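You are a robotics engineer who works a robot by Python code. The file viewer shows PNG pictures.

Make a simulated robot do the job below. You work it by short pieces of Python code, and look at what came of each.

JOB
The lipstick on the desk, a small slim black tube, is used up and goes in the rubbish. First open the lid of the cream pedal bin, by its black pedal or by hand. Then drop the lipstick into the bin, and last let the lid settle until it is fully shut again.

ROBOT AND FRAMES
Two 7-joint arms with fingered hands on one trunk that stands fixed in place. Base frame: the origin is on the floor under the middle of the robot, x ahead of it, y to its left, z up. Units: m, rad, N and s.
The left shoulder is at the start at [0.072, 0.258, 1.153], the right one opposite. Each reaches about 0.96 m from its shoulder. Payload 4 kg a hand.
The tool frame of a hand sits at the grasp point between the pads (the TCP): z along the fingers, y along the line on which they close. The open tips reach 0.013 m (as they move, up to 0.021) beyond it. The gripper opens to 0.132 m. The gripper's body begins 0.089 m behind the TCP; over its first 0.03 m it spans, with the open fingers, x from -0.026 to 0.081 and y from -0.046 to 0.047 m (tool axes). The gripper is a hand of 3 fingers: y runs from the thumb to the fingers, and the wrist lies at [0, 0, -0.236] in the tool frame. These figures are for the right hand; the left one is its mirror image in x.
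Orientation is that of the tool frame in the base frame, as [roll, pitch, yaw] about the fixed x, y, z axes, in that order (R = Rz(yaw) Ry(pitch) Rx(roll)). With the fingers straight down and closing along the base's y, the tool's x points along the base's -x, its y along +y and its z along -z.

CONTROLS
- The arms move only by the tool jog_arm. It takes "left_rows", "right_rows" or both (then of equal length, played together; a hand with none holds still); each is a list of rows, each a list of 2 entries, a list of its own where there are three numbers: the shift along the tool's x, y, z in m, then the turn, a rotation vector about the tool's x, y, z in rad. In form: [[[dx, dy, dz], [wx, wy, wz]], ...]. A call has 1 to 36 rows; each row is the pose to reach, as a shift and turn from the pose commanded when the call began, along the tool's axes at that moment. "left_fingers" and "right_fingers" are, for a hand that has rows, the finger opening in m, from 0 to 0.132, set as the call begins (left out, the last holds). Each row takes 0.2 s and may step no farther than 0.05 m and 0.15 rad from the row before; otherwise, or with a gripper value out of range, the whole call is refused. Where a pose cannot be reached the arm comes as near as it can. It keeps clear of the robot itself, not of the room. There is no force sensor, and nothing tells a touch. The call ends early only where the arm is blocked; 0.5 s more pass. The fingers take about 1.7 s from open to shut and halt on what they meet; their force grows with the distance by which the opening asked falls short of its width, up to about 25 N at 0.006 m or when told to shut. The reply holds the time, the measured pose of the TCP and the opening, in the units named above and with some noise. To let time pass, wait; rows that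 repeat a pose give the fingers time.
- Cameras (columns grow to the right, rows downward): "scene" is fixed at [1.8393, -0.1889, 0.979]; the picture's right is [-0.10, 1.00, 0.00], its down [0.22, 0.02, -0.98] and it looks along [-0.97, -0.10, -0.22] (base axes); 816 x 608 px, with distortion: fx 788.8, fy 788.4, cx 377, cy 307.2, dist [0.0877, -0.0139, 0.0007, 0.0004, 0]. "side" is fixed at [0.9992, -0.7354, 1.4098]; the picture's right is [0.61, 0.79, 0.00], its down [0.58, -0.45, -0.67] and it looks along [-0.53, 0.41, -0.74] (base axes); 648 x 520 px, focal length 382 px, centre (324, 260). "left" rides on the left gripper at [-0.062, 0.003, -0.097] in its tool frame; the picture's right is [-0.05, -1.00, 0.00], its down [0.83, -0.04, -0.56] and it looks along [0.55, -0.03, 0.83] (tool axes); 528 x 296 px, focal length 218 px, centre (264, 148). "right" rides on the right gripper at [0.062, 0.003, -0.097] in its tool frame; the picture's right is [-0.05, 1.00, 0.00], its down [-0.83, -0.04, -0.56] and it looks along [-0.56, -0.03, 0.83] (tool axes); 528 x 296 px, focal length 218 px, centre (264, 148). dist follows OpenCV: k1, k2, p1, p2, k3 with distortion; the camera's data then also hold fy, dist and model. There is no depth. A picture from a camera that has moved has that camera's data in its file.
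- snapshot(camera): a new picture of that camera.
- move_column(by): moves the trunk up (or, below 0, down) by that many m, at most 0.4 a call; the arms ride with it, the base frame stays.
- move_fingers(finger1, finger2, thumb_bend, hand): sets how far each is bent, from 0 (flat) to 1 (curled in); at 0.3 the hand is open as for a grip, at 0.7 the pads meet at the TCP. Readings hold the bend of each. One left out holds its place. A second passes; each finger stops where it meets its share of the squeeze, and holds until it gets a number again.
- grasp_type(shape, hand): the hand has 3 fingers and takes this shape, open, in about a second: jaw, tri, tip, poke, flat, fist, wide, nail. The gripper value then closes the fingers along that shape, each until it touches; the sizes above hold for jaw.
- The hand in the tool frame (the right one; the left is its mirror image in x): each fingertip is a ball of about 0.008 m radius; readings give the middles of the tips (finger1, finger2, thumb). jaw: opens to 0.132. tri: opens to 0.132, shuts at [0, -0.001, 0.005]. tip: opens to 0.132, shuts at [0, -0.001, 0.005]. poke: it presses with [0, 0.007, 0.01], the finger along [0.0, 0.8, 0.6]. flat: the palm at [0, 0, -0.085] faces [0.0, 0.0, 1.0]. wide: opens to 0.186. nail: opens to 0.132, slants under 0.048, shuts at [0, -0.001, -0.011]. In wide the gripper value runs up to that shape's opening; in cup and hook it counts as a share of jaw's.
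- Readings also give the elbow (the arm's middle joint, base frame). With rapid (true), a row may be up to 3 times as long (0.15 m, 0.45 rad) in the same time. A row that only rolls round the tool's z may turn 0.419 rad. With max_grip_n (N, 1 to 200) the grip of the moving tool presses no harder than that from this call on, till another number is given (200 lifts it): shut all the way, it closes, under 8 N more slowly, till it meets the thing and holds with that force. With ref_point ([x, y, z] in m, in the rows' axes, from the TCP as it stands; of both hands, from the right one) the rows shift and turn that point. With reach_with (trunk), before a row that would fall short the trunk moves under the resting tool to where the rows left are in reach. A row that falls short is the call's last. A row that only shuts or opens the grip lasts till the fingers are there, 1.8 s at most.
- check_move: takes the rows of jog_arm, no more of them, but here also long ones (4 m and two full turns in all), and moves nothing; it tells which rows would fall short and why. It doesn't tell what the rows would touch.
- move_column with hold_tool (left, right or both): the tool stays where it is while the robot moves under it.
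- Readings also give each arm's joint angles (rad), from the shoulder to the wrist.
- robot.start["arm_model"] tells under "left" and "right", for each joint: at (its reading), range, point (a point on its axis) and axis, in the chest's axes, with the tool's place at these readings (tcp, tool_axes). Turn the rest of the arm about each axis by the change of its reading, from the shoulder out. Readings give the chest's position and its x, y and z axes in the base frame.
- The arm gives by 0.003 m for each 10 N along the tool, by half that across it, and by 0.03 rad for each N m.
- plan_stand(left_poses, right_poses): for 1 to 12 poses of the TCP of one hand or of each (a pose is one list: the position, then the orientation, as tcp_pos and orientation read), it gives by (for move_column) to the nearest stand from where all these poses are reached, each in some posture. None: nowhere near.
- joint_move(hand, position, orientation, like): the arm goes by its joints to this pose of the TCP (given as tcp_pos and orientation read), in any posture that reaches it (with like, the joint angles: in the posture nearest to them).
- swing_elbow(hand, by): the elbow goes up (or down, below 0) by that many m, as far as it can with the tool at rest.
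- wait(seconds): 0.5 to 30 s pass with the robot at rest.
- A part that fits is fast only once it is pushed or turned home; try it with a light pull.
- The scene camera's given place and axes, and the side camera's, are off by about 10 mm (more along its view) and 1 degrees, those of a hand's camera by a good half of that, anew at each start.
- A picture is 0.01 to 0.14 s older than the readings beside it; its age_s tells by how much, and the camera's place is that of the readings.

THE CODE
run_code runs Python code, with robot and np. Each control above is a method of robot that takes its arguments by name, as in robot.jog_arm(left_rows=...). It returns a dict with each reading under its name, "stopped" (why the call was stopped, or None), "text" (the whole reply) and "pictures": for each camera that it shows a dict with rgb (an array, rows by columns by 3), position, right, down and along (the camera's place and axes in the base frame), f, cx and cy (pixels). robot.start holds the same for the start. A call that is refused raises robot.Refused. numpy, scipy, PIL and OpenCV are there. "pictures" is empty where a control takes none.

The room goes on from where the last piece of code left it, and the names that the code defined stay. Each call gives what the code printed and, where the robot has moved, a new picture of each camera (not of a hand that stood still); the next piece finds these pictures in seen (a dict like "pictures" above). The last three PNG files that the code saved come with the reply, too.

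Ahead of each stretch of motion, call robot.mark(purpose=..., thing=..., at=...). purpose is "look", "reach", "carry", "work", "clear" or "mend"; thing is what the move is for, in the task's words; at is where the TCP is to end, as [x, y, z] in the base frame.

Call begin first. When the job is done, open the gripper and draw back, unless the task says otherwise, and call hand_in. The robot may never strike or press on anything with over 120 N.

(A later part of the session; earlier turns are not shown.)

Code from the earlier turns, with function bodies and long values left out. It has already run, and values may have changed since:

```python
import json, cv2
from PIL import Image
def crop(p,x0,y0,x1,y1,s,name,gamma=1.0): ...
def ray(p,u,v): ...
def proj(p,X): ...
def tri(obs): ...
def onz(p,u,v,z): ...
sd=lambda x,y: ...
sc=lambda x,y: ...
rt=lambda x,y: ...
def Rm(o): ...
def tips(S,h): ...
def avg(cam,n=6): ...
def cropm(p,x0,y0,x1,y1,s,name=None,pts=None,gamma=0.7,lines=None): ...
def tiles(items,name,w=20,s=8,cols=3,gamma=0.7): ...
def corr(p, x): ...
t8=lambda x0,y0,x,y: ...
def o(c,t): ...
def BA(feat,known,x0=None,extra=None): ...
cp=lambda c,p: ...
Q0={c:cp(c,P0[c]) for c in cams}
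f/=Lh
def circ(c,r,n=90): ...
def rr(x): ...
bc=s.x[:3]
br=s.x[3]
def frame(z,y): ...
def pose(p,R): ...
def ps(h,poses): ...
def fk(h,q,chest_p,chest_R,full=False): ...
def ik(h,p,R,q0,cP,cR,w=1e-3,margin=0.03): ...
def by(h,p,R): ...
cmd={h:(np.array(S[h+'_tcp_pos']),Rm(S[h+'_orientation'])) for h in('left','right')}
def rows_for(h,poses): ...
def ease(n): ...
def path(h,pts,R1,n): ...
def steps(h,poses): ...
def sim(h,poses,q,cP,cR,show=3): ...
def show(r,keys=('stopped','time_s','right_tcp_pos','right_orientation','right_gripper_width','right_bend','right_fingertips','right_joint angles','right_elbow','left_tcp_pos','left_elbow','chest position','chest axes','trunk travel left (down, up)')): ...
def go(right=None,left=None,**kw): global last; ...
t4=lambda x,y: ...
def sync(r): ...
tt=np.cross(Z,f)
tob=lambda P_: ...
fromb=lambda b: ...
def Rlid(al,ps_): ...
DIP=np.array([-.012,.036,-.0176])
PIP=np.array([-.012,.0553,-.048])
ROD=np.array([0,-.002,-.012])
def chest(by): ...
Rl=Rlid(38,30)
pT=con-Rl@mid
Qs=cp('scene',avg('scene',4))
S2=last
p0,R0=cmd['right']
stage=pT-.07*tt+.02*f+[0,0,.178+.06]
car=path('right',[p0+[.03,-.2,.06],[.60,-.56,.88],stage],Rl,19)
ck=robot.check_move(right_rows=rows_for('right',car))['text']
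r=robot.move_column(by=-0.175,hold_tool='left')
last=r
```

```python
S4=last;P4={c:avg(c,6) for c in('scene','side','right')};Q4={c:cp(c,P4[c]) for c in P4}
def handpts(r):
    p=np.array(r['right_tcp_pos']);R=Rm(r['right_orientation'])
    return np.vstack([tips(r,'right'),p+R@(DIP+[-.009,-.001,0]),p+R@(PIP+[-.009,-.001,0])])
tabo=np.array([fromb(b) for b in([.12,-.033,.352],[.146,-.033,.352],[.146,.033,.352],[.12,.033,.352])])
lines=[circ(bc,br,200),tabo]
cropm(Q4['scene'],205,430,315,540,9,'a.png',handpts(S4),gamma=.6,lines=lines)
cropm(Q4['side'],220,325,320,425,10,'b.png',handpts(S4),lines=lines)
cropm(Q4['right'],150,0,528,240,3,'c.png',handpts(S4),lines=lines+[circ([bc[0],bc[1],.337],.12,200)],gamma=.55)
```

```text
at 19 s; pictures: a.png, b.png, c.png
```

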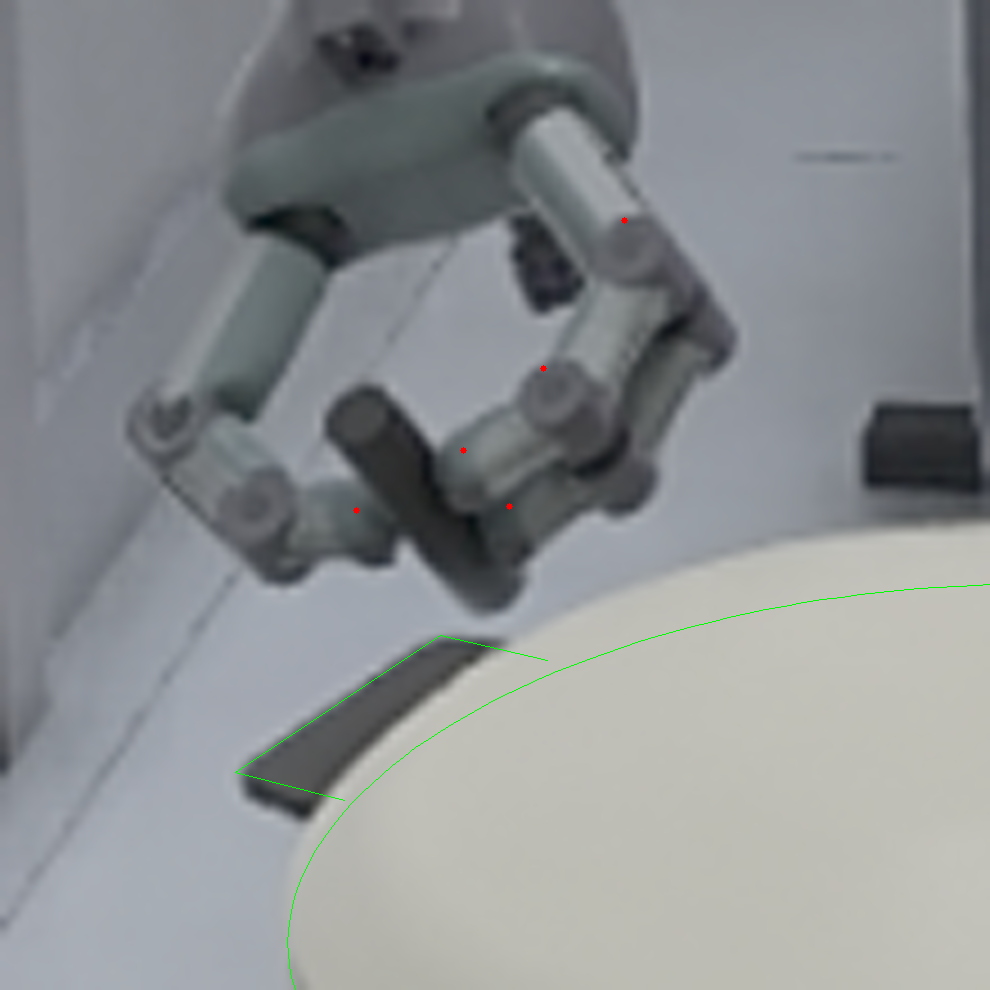

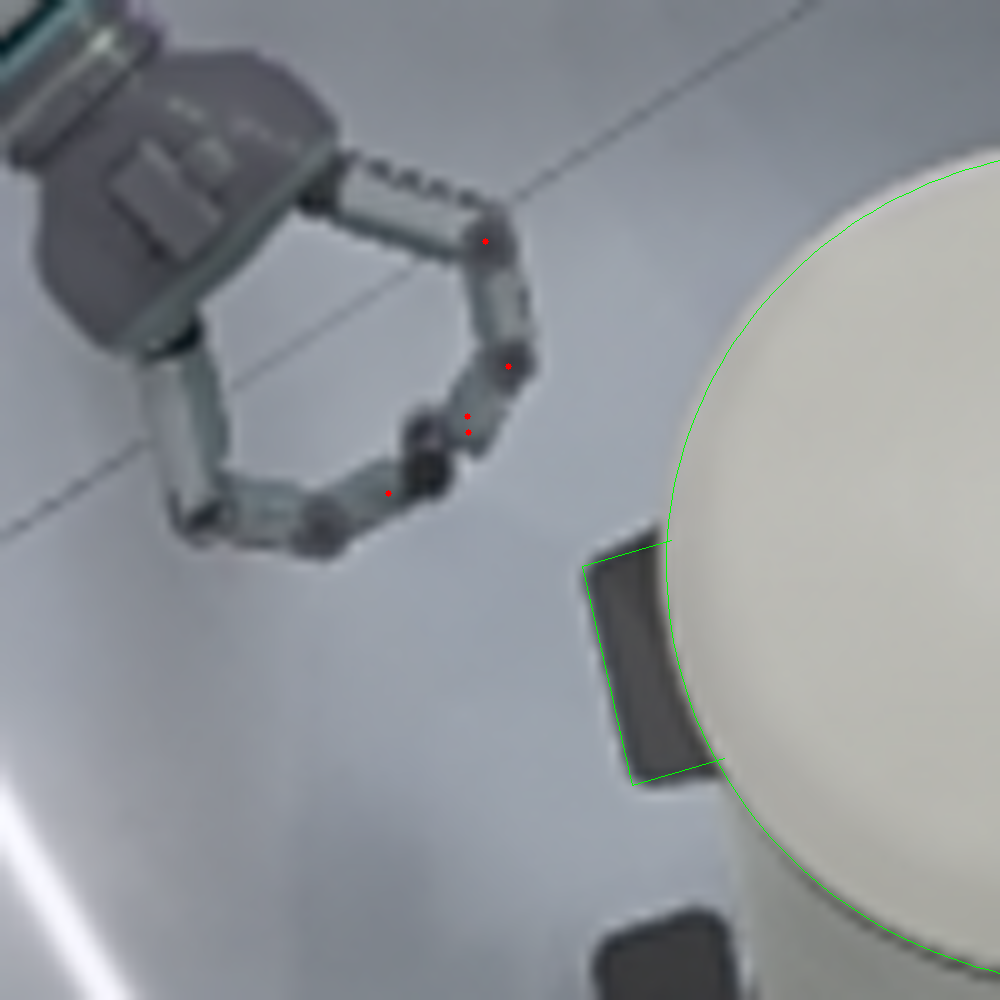

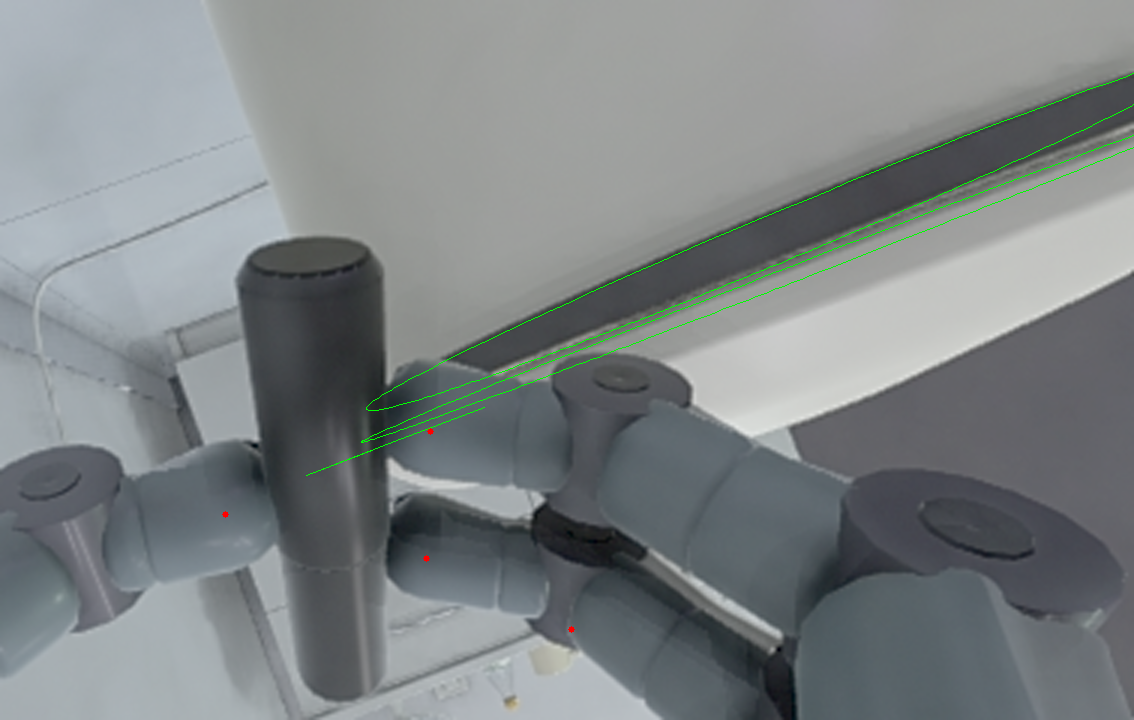

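```python
s9=lambda x,y:(Q4['scene'],205+x/9-.5,430+y/9-.5);s10=lambda x,y:(Q4['side'],220+x/10-.5,325+y/10-.5)
hp=handpts(S4)
for n,a,b,m in(('DIP',s9(551,396),s10(510,366),hp[3]),('PIP',s9(630,247),s10(489,240),hp[4]),('tip2',s9(470,472),s10(470,430),hp[1])):
    Xx,e=tri([a,b]);print(n,tob(Xx).round(4),tob(m).round(4),tob(Xx).round(4)-tob(m).round(4),e)
for n,a,b in(('tabB',s9(440,637),s10(585,566)),('tabA',s9(238,772),s10(635,786)),('tabAlow',s9(243,792),s10(636,788))):
    Xx,e=tri([a,b]);print(n,tob(Xx).round(4),e)
print('rod top',tob(tri([s9(355,413),s10(427,470)])[0]).round(4))
print('tcp',tob(S4['right_tcp_pos']).round(4),tob(pT).round(4))
# side-camera silhouette of lid edge near the tab
print('lid edge',tob(onz(*s10(658,525),.352)).round(4),tob(onz(*s10(718,772),.352)).round(4))
```

```text
DIP [ 0.1536 -0.084   0.3819] [ 0.1536 -0.0806  0.3889] [ 0.     -0.0034 -0.007 ] [array([ 0.3, -0.1]), array([-0.1,  0.2])]
PIP [ 0.1516 -0.1118  0.4049] [ 0.152  -0.1088  0.4113] [-0.0004 -0.003  -0.0064] [array([ 0.6, -0.3]), array([-0.2,  0.4])]
tip2 [ 0.169  -0.0764  0.3652] [ 0.1689 -0.0732  0.371 ] [ 0.0001 -0.0032 -0.0058] [array([ 0.4, -0.2]), array([-0.1,  0.2])]
tabB [ 0.1455 -0.0326  0.352 ] [array([ 0.2, -0.1]), array([-0. ,  0.1])]
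tabA [0.1453 0.0334 0.3524] [array([-0.,  0.]), array([ 0., -0.])]
tabAlow [0.1452 0.032  0.3477] [array([-0.,  0.]), array([ 0., -0.])]
rod top [ 0.1829 -0.0578  0.3833]
tcp [ 0.175  -0.068   0.3521] [0.1572 0.0014 0.2909]
lid edge [ 0.1225 -0.0389  0.352 ] [0.1226 0.0361 0.352 ]
at 19 s; pictures: none, as the robot has not moved
```

```python
under=fromb([.159,.0014,.287])
ap=path('right',[fromb([.165,-.062,.292]),fromb([.159,-.05,.285]),under],Rl,8)
print(steps('right',ap));print([tob(p).round(3).tolist() for p,R in ap])
ck=robot.check_move(right_rows=rows_for('right',ap))['text'];print(ck)
if ck.startswith('every'):
    robot.mark(purpose='reach',thing='lid of the pedal bin',at=under.round(3).tolist())
    r=go(ap);show(r);print([l for l in r['text'].split('\n') if 'reach' in l]);print(tob(r['right_tcp_pos']))
    S5=last;P5={c:avg(c,6) for c in('scene','side','right')};Q5={c:cp(c,P5[c]) for c in P5}
    cropm(Q5['scene'],205,470,315,580,9,'a.png',handpts(S5),gamma=.6,lines=lines)
    cropm(Q5['side'],230,340,330,440,10,'b.png',handpts(S5),lines=lines)
    cropm(Q5['right'],150,0,528,296,3,'c.png',handpts(S5),lines=lines+[circ([bc[0],bc[1],.337],.123,200)],gamma=.55)
```

```text
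(np.float64(0.01694662677057978), 0.0010894862333939628)
[[0.173, -0.066, 0.338], [0.169, -0.063, 0.322], [0.166, -0.058, 0.307], [0.163, -0.05, 0.296], [0.161, -0.039, 0.29], [0.16, -0.025, 0.287], [0.159, -0.011, 0.287], [0.159, 0.001, 0.287]]
every row is in reach
right fingertips at the last pose, as now bent (base frame): [[0.544, -0.575, 0.286], [0.558, -0.58, 0.304], [0.55, -0.606, 0.288]]
stopped None
time_s 20.7
right_tcp_pos [0.5609, -0.588, 0.2851]
right_orientation [2.616, 0.908, 2.768]
right_gripper_width 0.0125
right_bend [0.72, 0.72, 0.54]
right_fingertips [[0.0112, 0.0132, -0.0117], [-0.0122, 0.0132, -0.011], [-0.0003, -0.0173, -0.0129]]
right_joint angles [0.248, 0.627, 0.01, 0.885, -0.602, 0.672, -0.208]
right_elbow [0.1316, -0.4596, 0.6445]
left_tcp_pos [0.6183, 0.2802, 1.2101]
left_elbow [0.4022, 0.5003, 0.9859]
chest position [0.1429, -0.0005, 0.9351]
chest axes [[0.8621, 0.0002, -0.5067], [0.0001, 1.0, 0.0006], [0.5067, -0.0005, 0.8621]]
trunk travel left (down, up) [-0.003, 0.458]
[]
[0.15827142 0.00160754 0.2851    ]
at 21 s; pictures: scene, right, side, a.png, b.png, c.png
```

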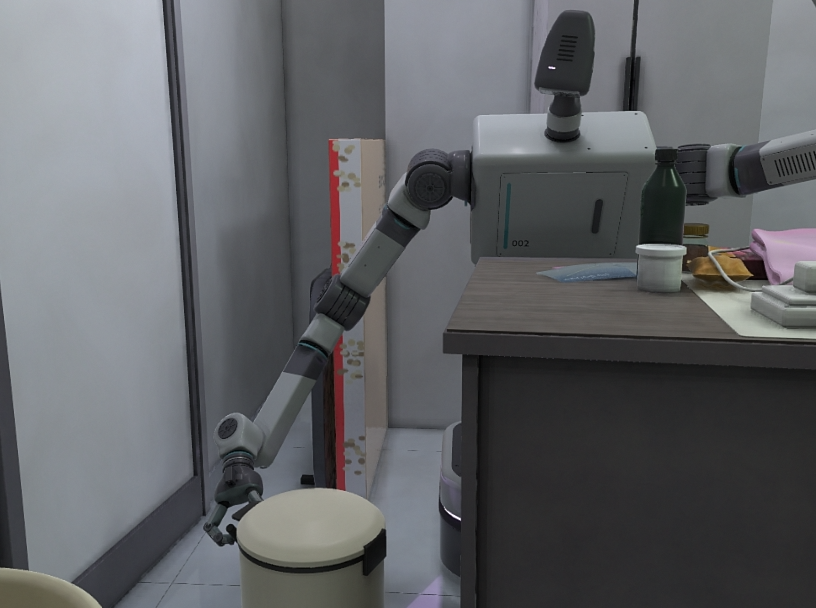

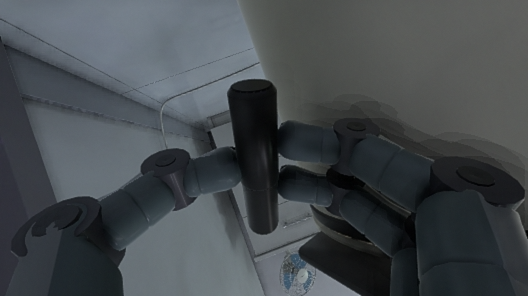

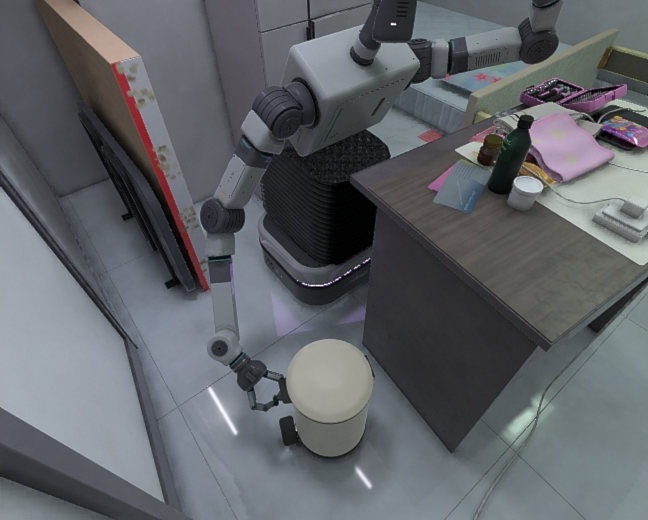

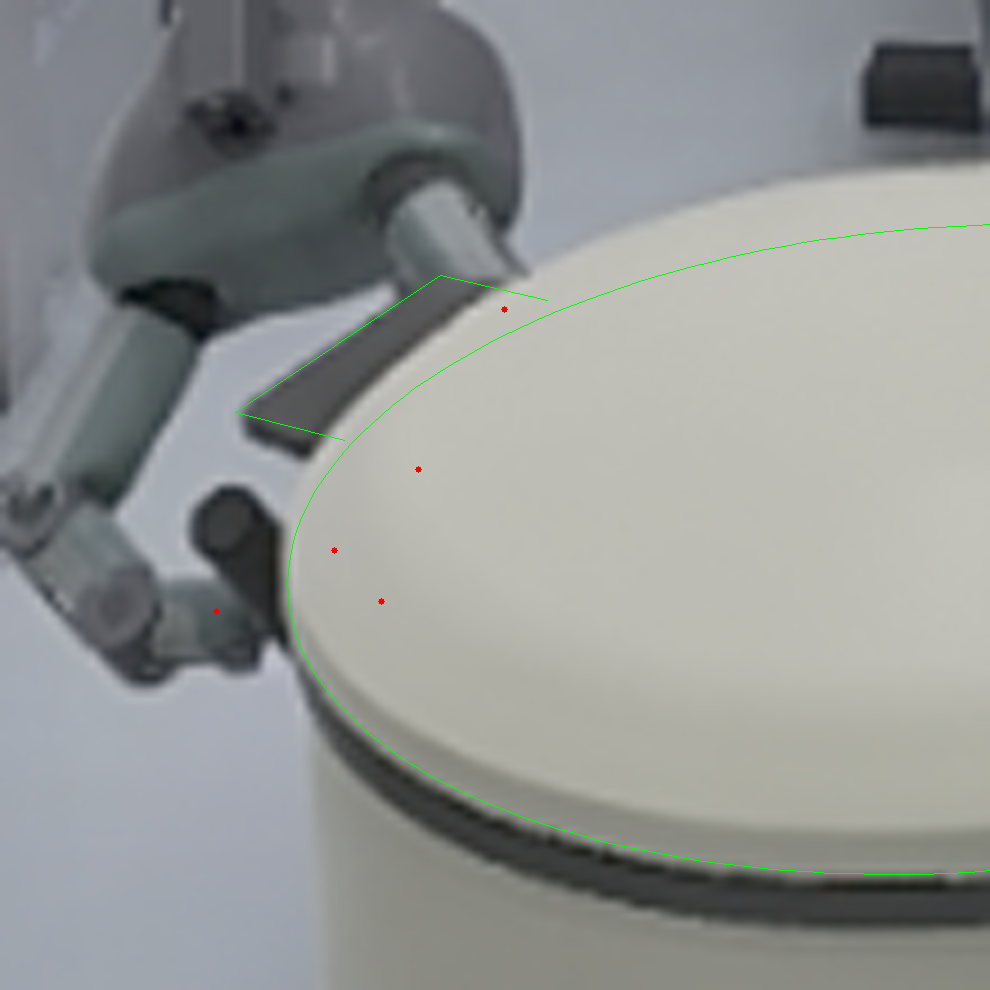

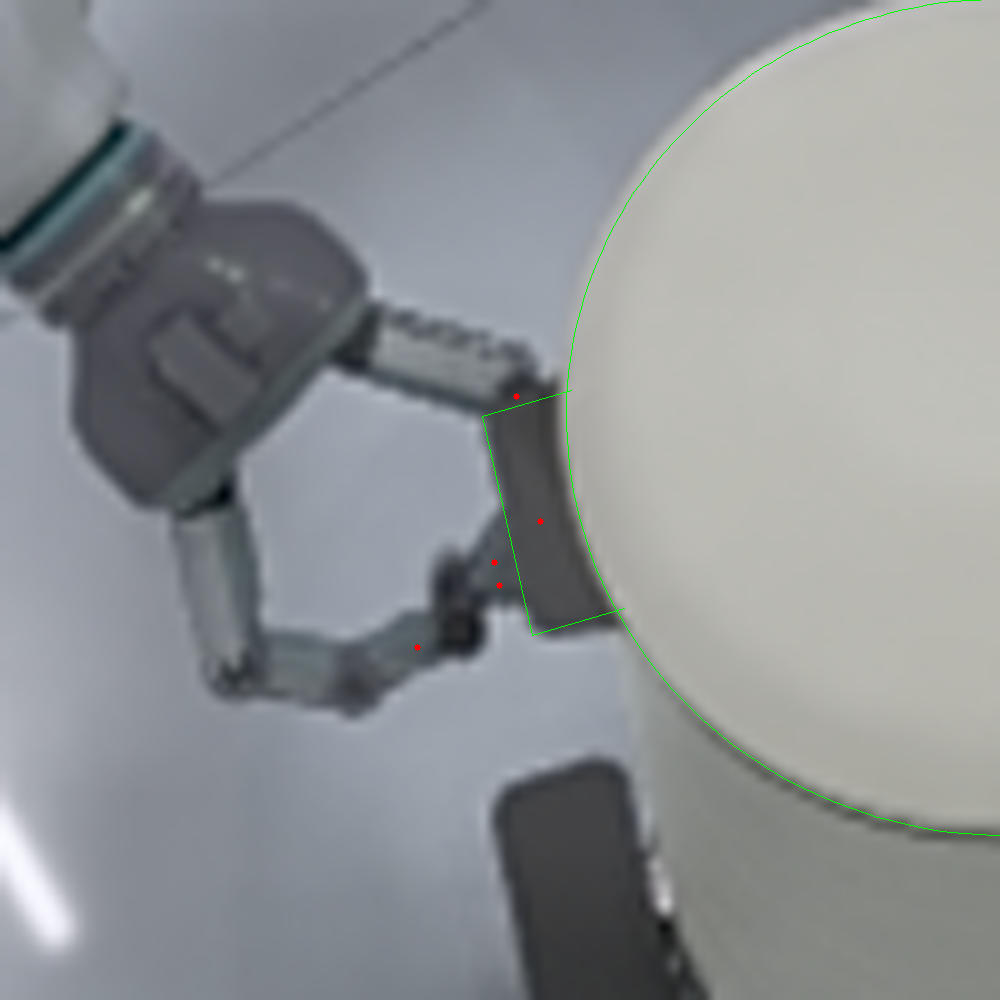

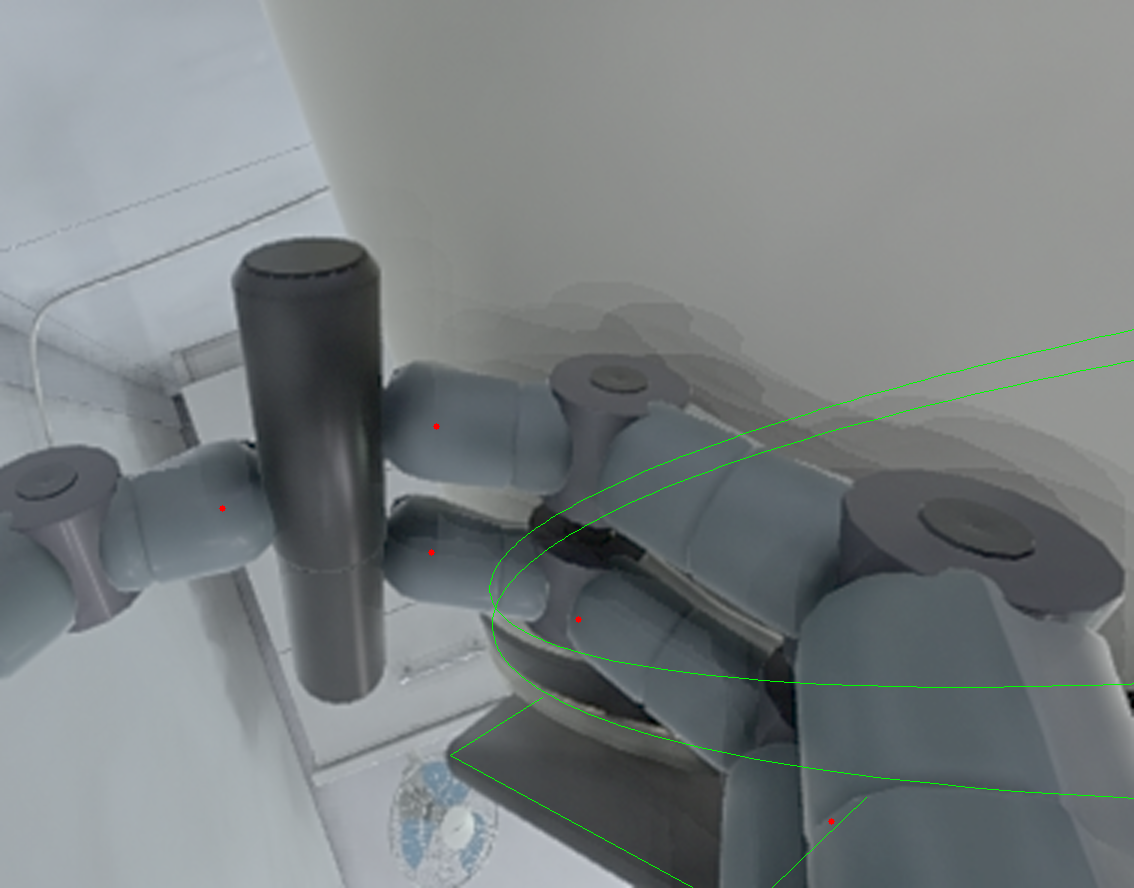

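```python
Hn=np.array([-.120,.354])
def lidpose(deg,dt=0.0):
    ph=np.radians(deg);k=np.clip((deg-3)/20,0,1)
    rho=.257-.008*k;h=.0155-.0015*k
    F=Hn+rho*np.array([np.cos(ph),np.sin(ph)])-h*np.array([-np.sin(ph),np.cos(ph)])
    return (fromb([F[0]+.022,.0014+.003*k+dt,F[1]-.043]),Rl)
angs=[0,2.5,6,10.5,15.5,21,26.5,32,37.5,43,48,52.5,56.5,59.8,62]
arc=[lidpose(a) for a in angs];print(steps('right',arc),[tob(p).round(3).tolist() for p,R in arc[::4]])
q=sim('right',arc+[lidpose(72)],S5['right_joint angles'],np.array(S5['chest position']),np.array(S5['chest axes']).T)
def lidlines(deg):
    ph=np.radians(deg);out=[]
    for Lw in(circ(bc,br,120),tabo):
        b=tob(Lw);v=b[:,[0,2]]-[-.120,.351]
        b[:,0]=-.120+v[:,0]*np.cos(ph)-v[:,1]*np.sin(ph);b[:,2]=.351+v[:,0]*np.sin(ph)+v[:,1]*np.cos(ph)
        out.append(fromb(b))
    return out+[circ(bc,br,120)]
def look(deg,r):
    global Qn
    Qn={c:cp(c,avg(c,4)) for c in('scene','side','right')}
    cropm(Qn['scene'],200,300,430,608,4,'a.png',handpts(r),gamma=.6,lines=lidlines(deg))
    cropm(Qn['side'],230,260,420,470,5,'b.png',handpts(r),lines=lidlines(deg))
ck=robot.check_move(right_rows=rows_for('right',arc))['text'];print(ck)
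if ck.startswith('every'):
    robot.mark(purpose='work',thing='lid of the pedal bin',at=lidpose(70)[0].round(3).tolist())
    r=go(arc);show(r);print([l for l in r['text'].split('\n') if 'reach' in l]);print(tob(r['right_tcp_pos']),tob(arc[-1][0]))
    look(62,r)
```

```text
(np.float64(0.024515057660778047), 7.664999556828879e-17) [[0.159, 0.001, 0.296], [0.149, 0.003, 0.364], [0.108, 0.004, 0.451], [0.051, 0.004, 0.511]]
0 [ 0.56  -0.589  0.296] [ 0.24  0.64  0.01  0.9  -0.6   0.66 -0.19] 0.0 0.0 elb [ 0.13 -0.46  0.65] wr [ 0.37 -0.64  0.42]
3 [ 0.563 -0.585  0.343] [ 0.1   0.71  0.06  1.12 -0.62  0.57 -0.06] 0.0 0.0 elb [ 0.1  -0.48  0.67] wr [ 0.37 -0.64  0.47]
6 [ 0.573 -0.564  0.41 ] [-0.09  0.81  0.14  1.41 -0.64  0.43  0.11] 0.0 0.0 elb [ 0.07 -0.51  0.71] wr [ 0.38 -0.61  0.54]
9 [ 0.587 -0.529  0.471] [-0.25  0.93  0.21  1.64 -0.66  0.28  0.27] 0.0 0.0 elb [ 0.06 -0.53  0.76] wr [ 0.39 -0.58  0.6 ]
12 [ 0.603 -0.489  0.511] [-0.36  1.05  0.25  1.81 -0.66  0.13  0.39] 0.0 0.0 elb [ 0.07 -0.55  0.79] wr [ 0.41 -0.54  0.64]
15 [ 0.624 -0.435  0.543] [-0.42  1.22  0.23  1.96 -0.62 -0.07  0.49] 0.0 0.0 elb [ 0.1  -0.58  0.83] wr [ 0.43 -0.49  0.67]
every row is in reach
right fingertips at the last pose, as now bent (base frame): [[0.592, -0.457, 0.524], [0.605, -0.463, 0.542], [0.598, -0.489, 0.525]]
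stopped None
time_s 24.2
right_tcp_pos [0.6084, -0.4695, 0.5239]
right_orientation [2.616, 0.908, 2.768]
right_gripper_width 0.0123
right_bend [0.72, 0.72, 0.55]
right_fingertips [[0.0112, 0.0132, -0.0117], [-0.0122, 0.0132, -0.011], [0.0, -0.0168, -0.012]]
right_joint angles [-0.428, 1.1, 0.281, 1.892, -0.648, 0.059, 0.422]
right_elbow [0.0729, -0.5639, 0.8074]
left_tcp_pos [0.6182, 0.28, 1.21]
left_elbow [0.4022, 0.5003, 0.9859]
chest position [0.1428, -0.0006, 0.9351]
chest axes [[0.8621, 0.0003, -0.5067], [0.0, 1.0, 0.0006], [0.5067, -0.0005, 0.8621]]
trunk travel left (down, up) [-0.003, 0.458]
[]
[0.03060863 0.00245231 0.5239    ] [0.03125969 0.0044     0.52428135]
at 24 s; pictures: scene, right, side, a.png, b.png
```

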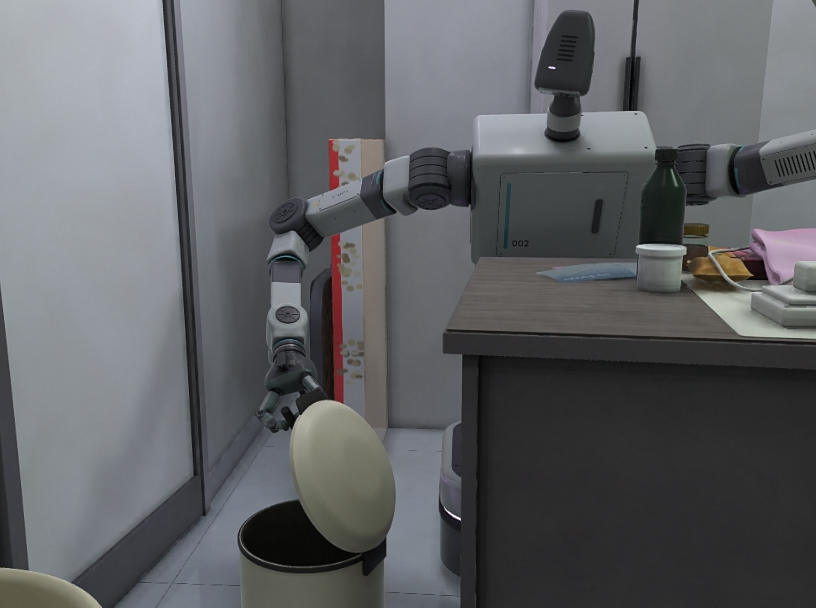

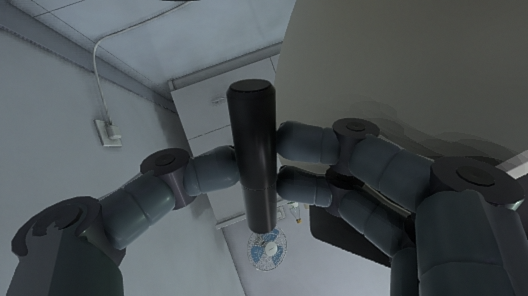

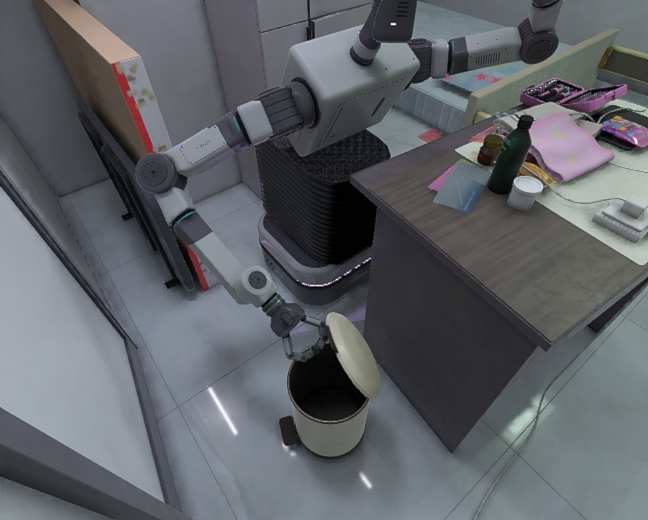

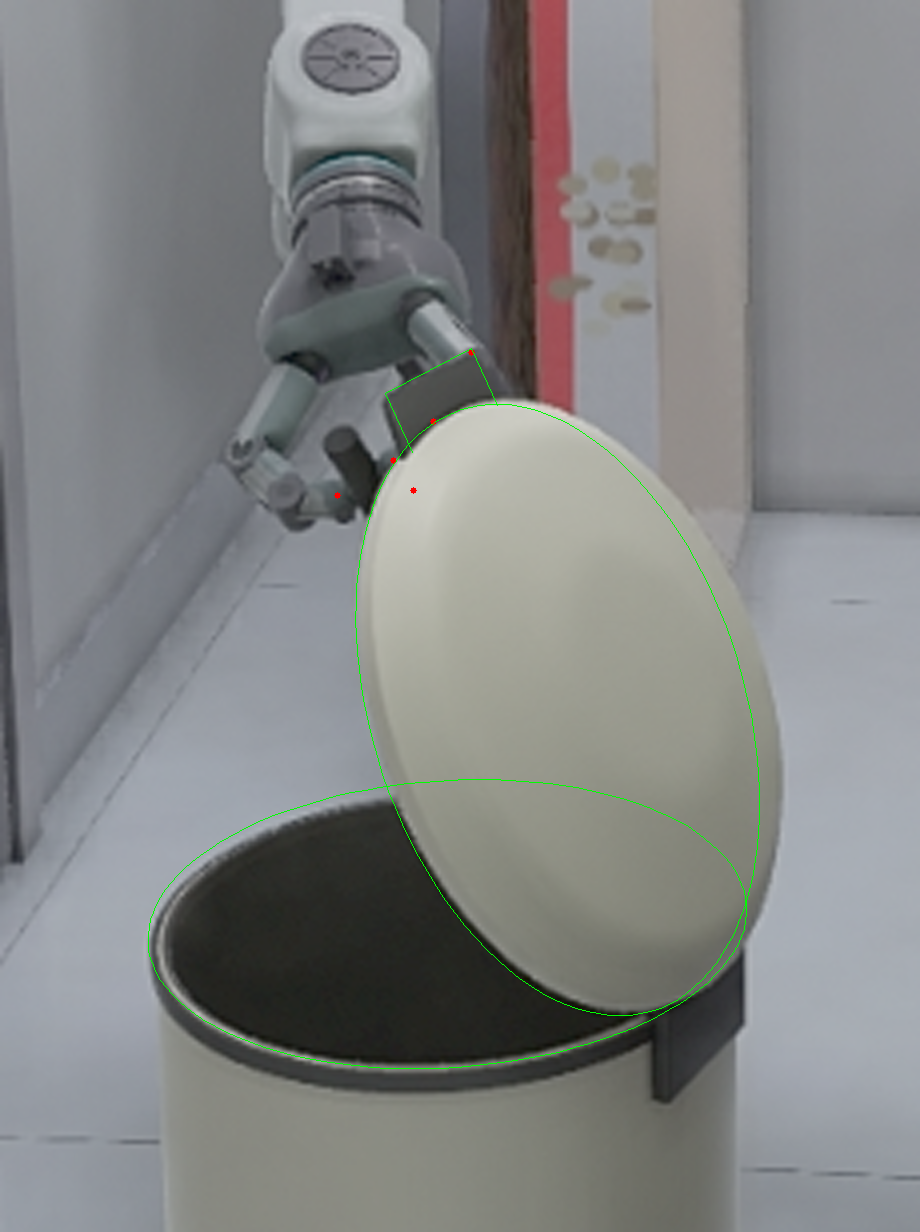

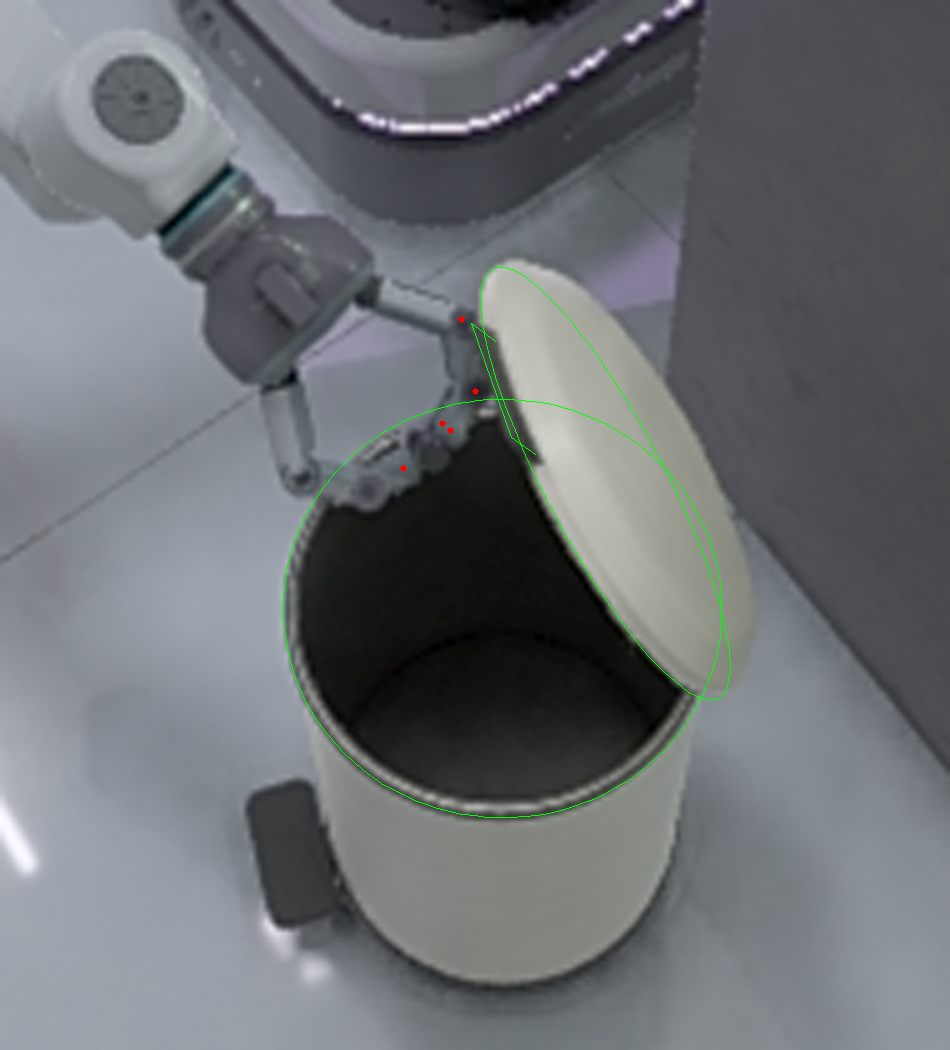

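```python
Q62=Qn
r=go([lidpose(a) for a in(64.5,67.5,69.8,71)]);show(r,('stopped','time_s','right_tcp_pos','right_gripper_width','right_fingertips'));print(tob(r['right_tcp_pos']))
look(71,r)
def shift(a,b,box):
    x0,y0,x1,y1=box;g=lambda p:cv2.cvtColor(p['rgb'][y0:y1,x0:x1],cv2.COLOR_RGB2GRAY).astype(np.float32)
    M=np.eye(2,3,dtype=np.float32);cc,M=cv2.findTransformECC(g(a),g(b),M,cv2.MOTION_TRANSLATION);return round(cc,3),M[:,2].round(2)
print('rim shift px',shift(Q62['scene'],Qn['scene'],(232,510,295,590)),'vs start',shift(Q0['scene'],Qn['scene'],(232,575,400,606)))
print('rod',tob(np.array(r['right_tcp_pos'])+Rm(r['right_orientation'])@ROD))
```

```text
stopped None
time_s 25.3
right_tcp_pos [0.6199, -0.4375, 0.5406]
right_gripper_width 0.0123
right_fingertips [[0.0112, 0.0132, -0.0117], [-0.0122, 0.0132, -0.011], [0.0, -0.0168, -0.012]]
[-0.00338013  0.00144546  0.5406    ]
rim shift px (0.999, array([0.07, 0.02], dtype=float32)) vs start (0.927, array([-0.35,  0.07], dtype=float32))
rod [ 0.00437819 -0.00593815  0.54636981]
at 25 s; pictures: scene, right, side, a.png, b.png
```

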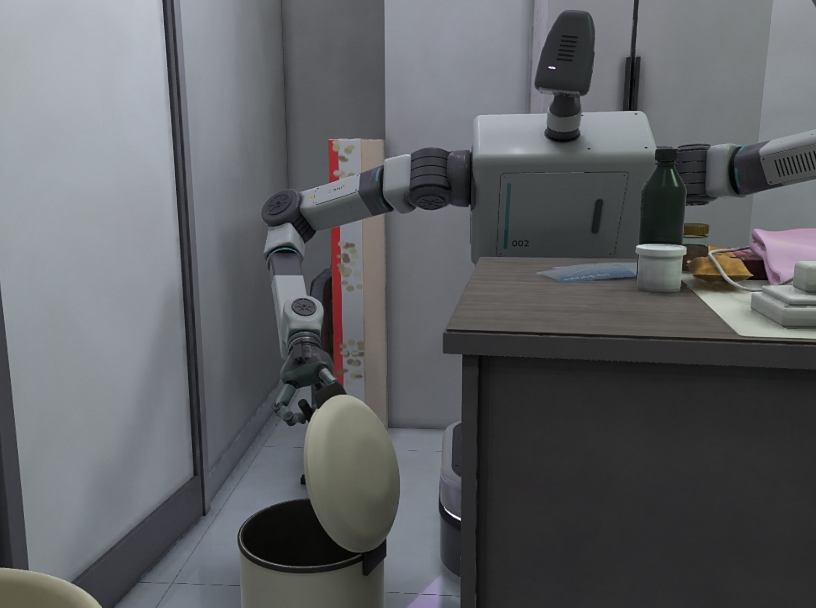

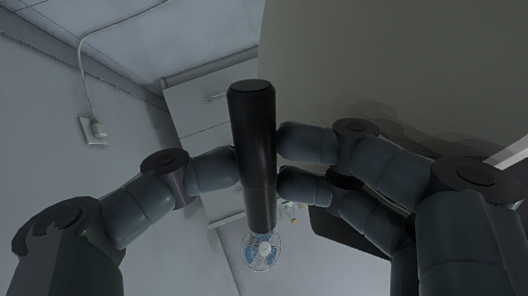

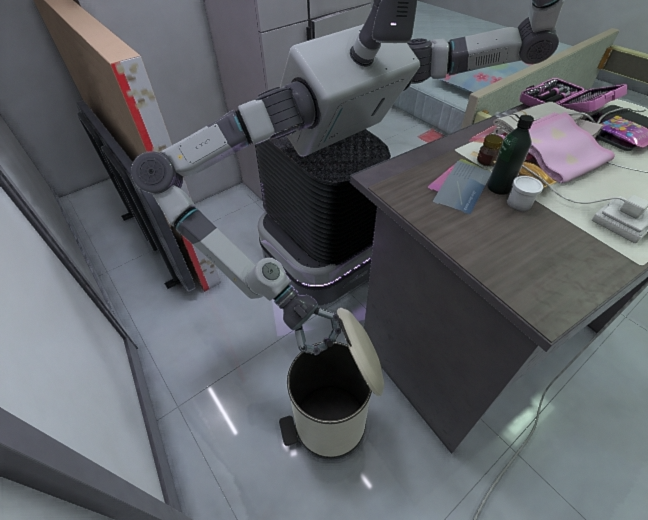

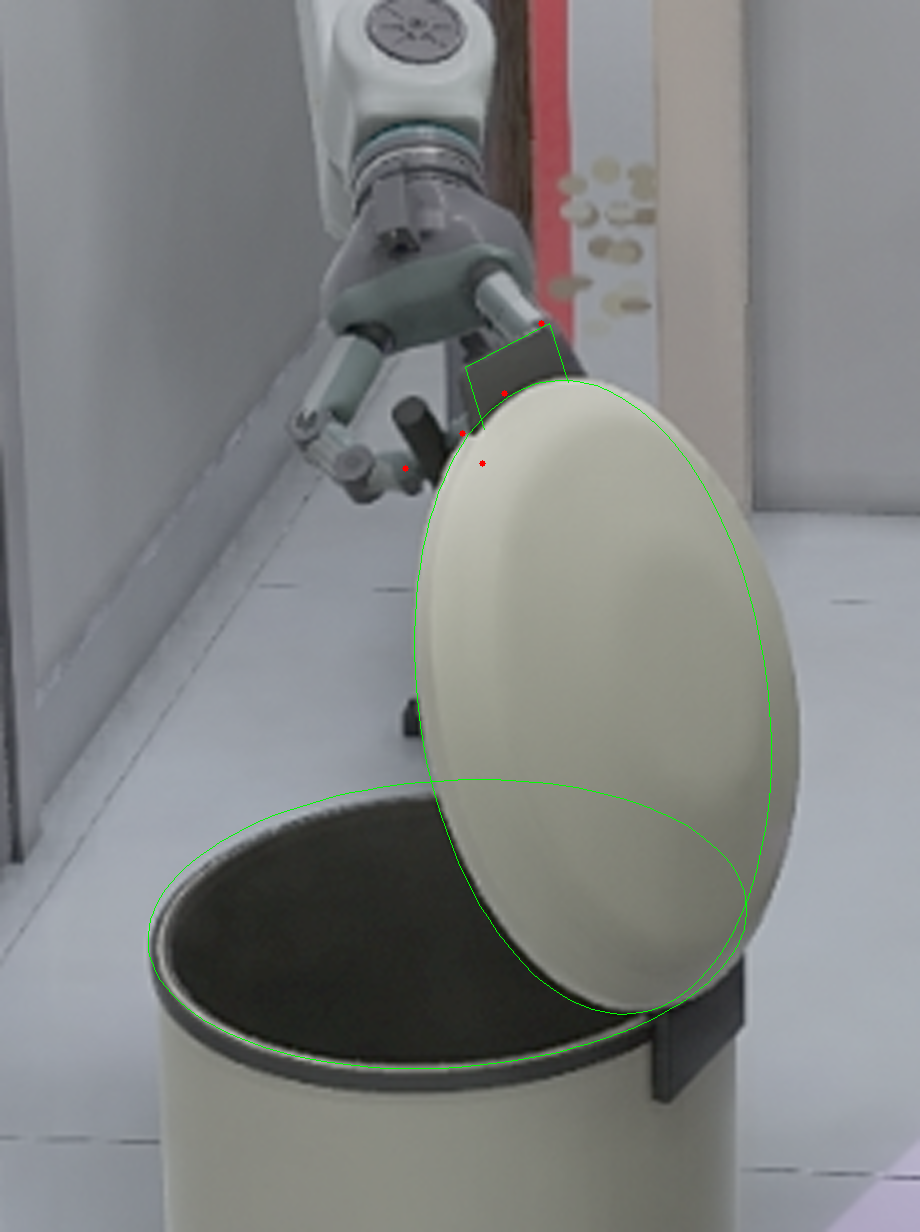

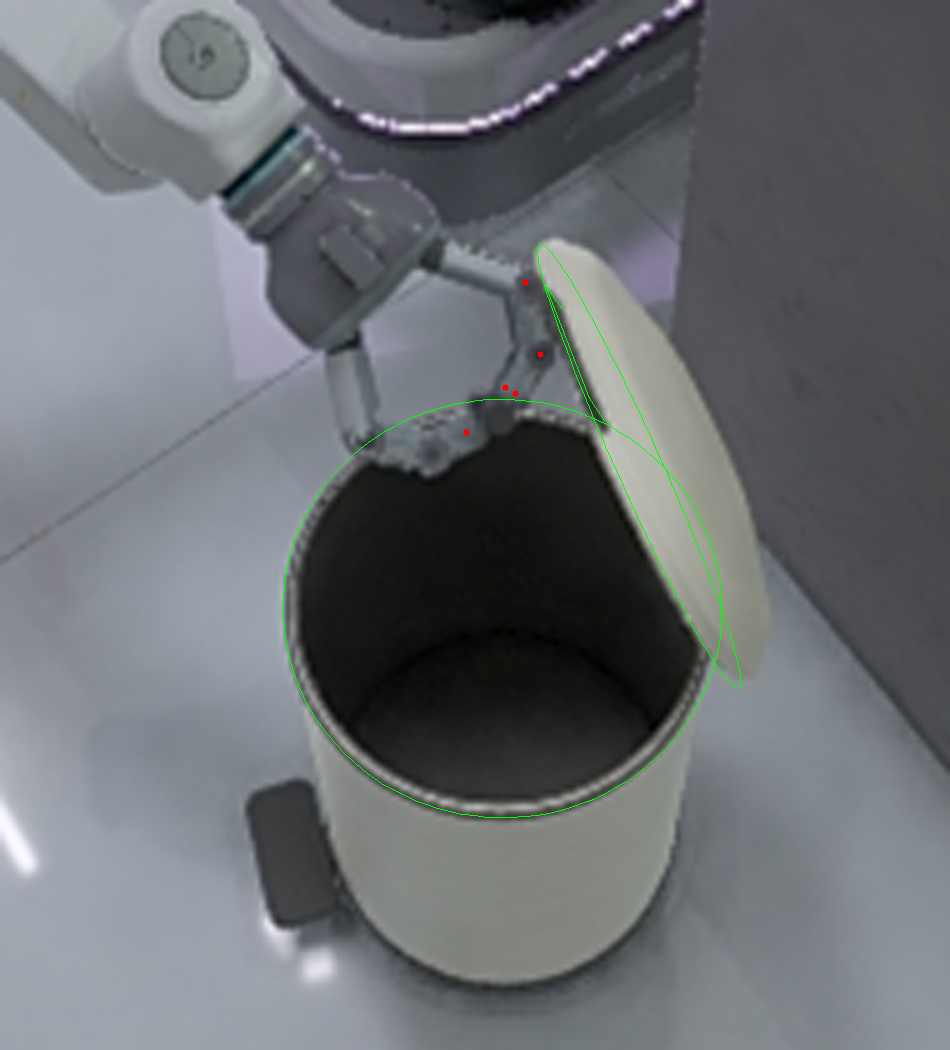

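```python
Q71=Qn;side71=cp('side',avg('side',12))
robot.mark(purpose='carry',thing='lipstick',at=np.round(cmd['right'][0],3).tolist())
r=robot.move_fingers(thumb_bend=0.3,hand='right');last=r;show(r,('stopped','time_s','right_tcp_pos','right_gripper_width','right_bend','right_fingertips'))
look(71,r)
sideA=cp('side',avg('side',12))
Image.fromarray(np.hstack([cropm(s_,290,360,370,430,7,gamma=.4) for s_ in(side71,sideA)])).save('c.png')
```

```text
stopped None
time_s 26.6
right_tcp_pos [0.6197, -0.4378, 0.5403]
right_gripper_width 0.027
right_bend [0.72, 0.72, 0.52]
right_fingertips [[0.0112, 0.0132, -0.0117], [-0.0122, 0.0132, -0.011], [-0.0002, -0.0273, -0.0071]]
at 27 s; pictures: scene, right, side, a.png, b.png, c.png
```

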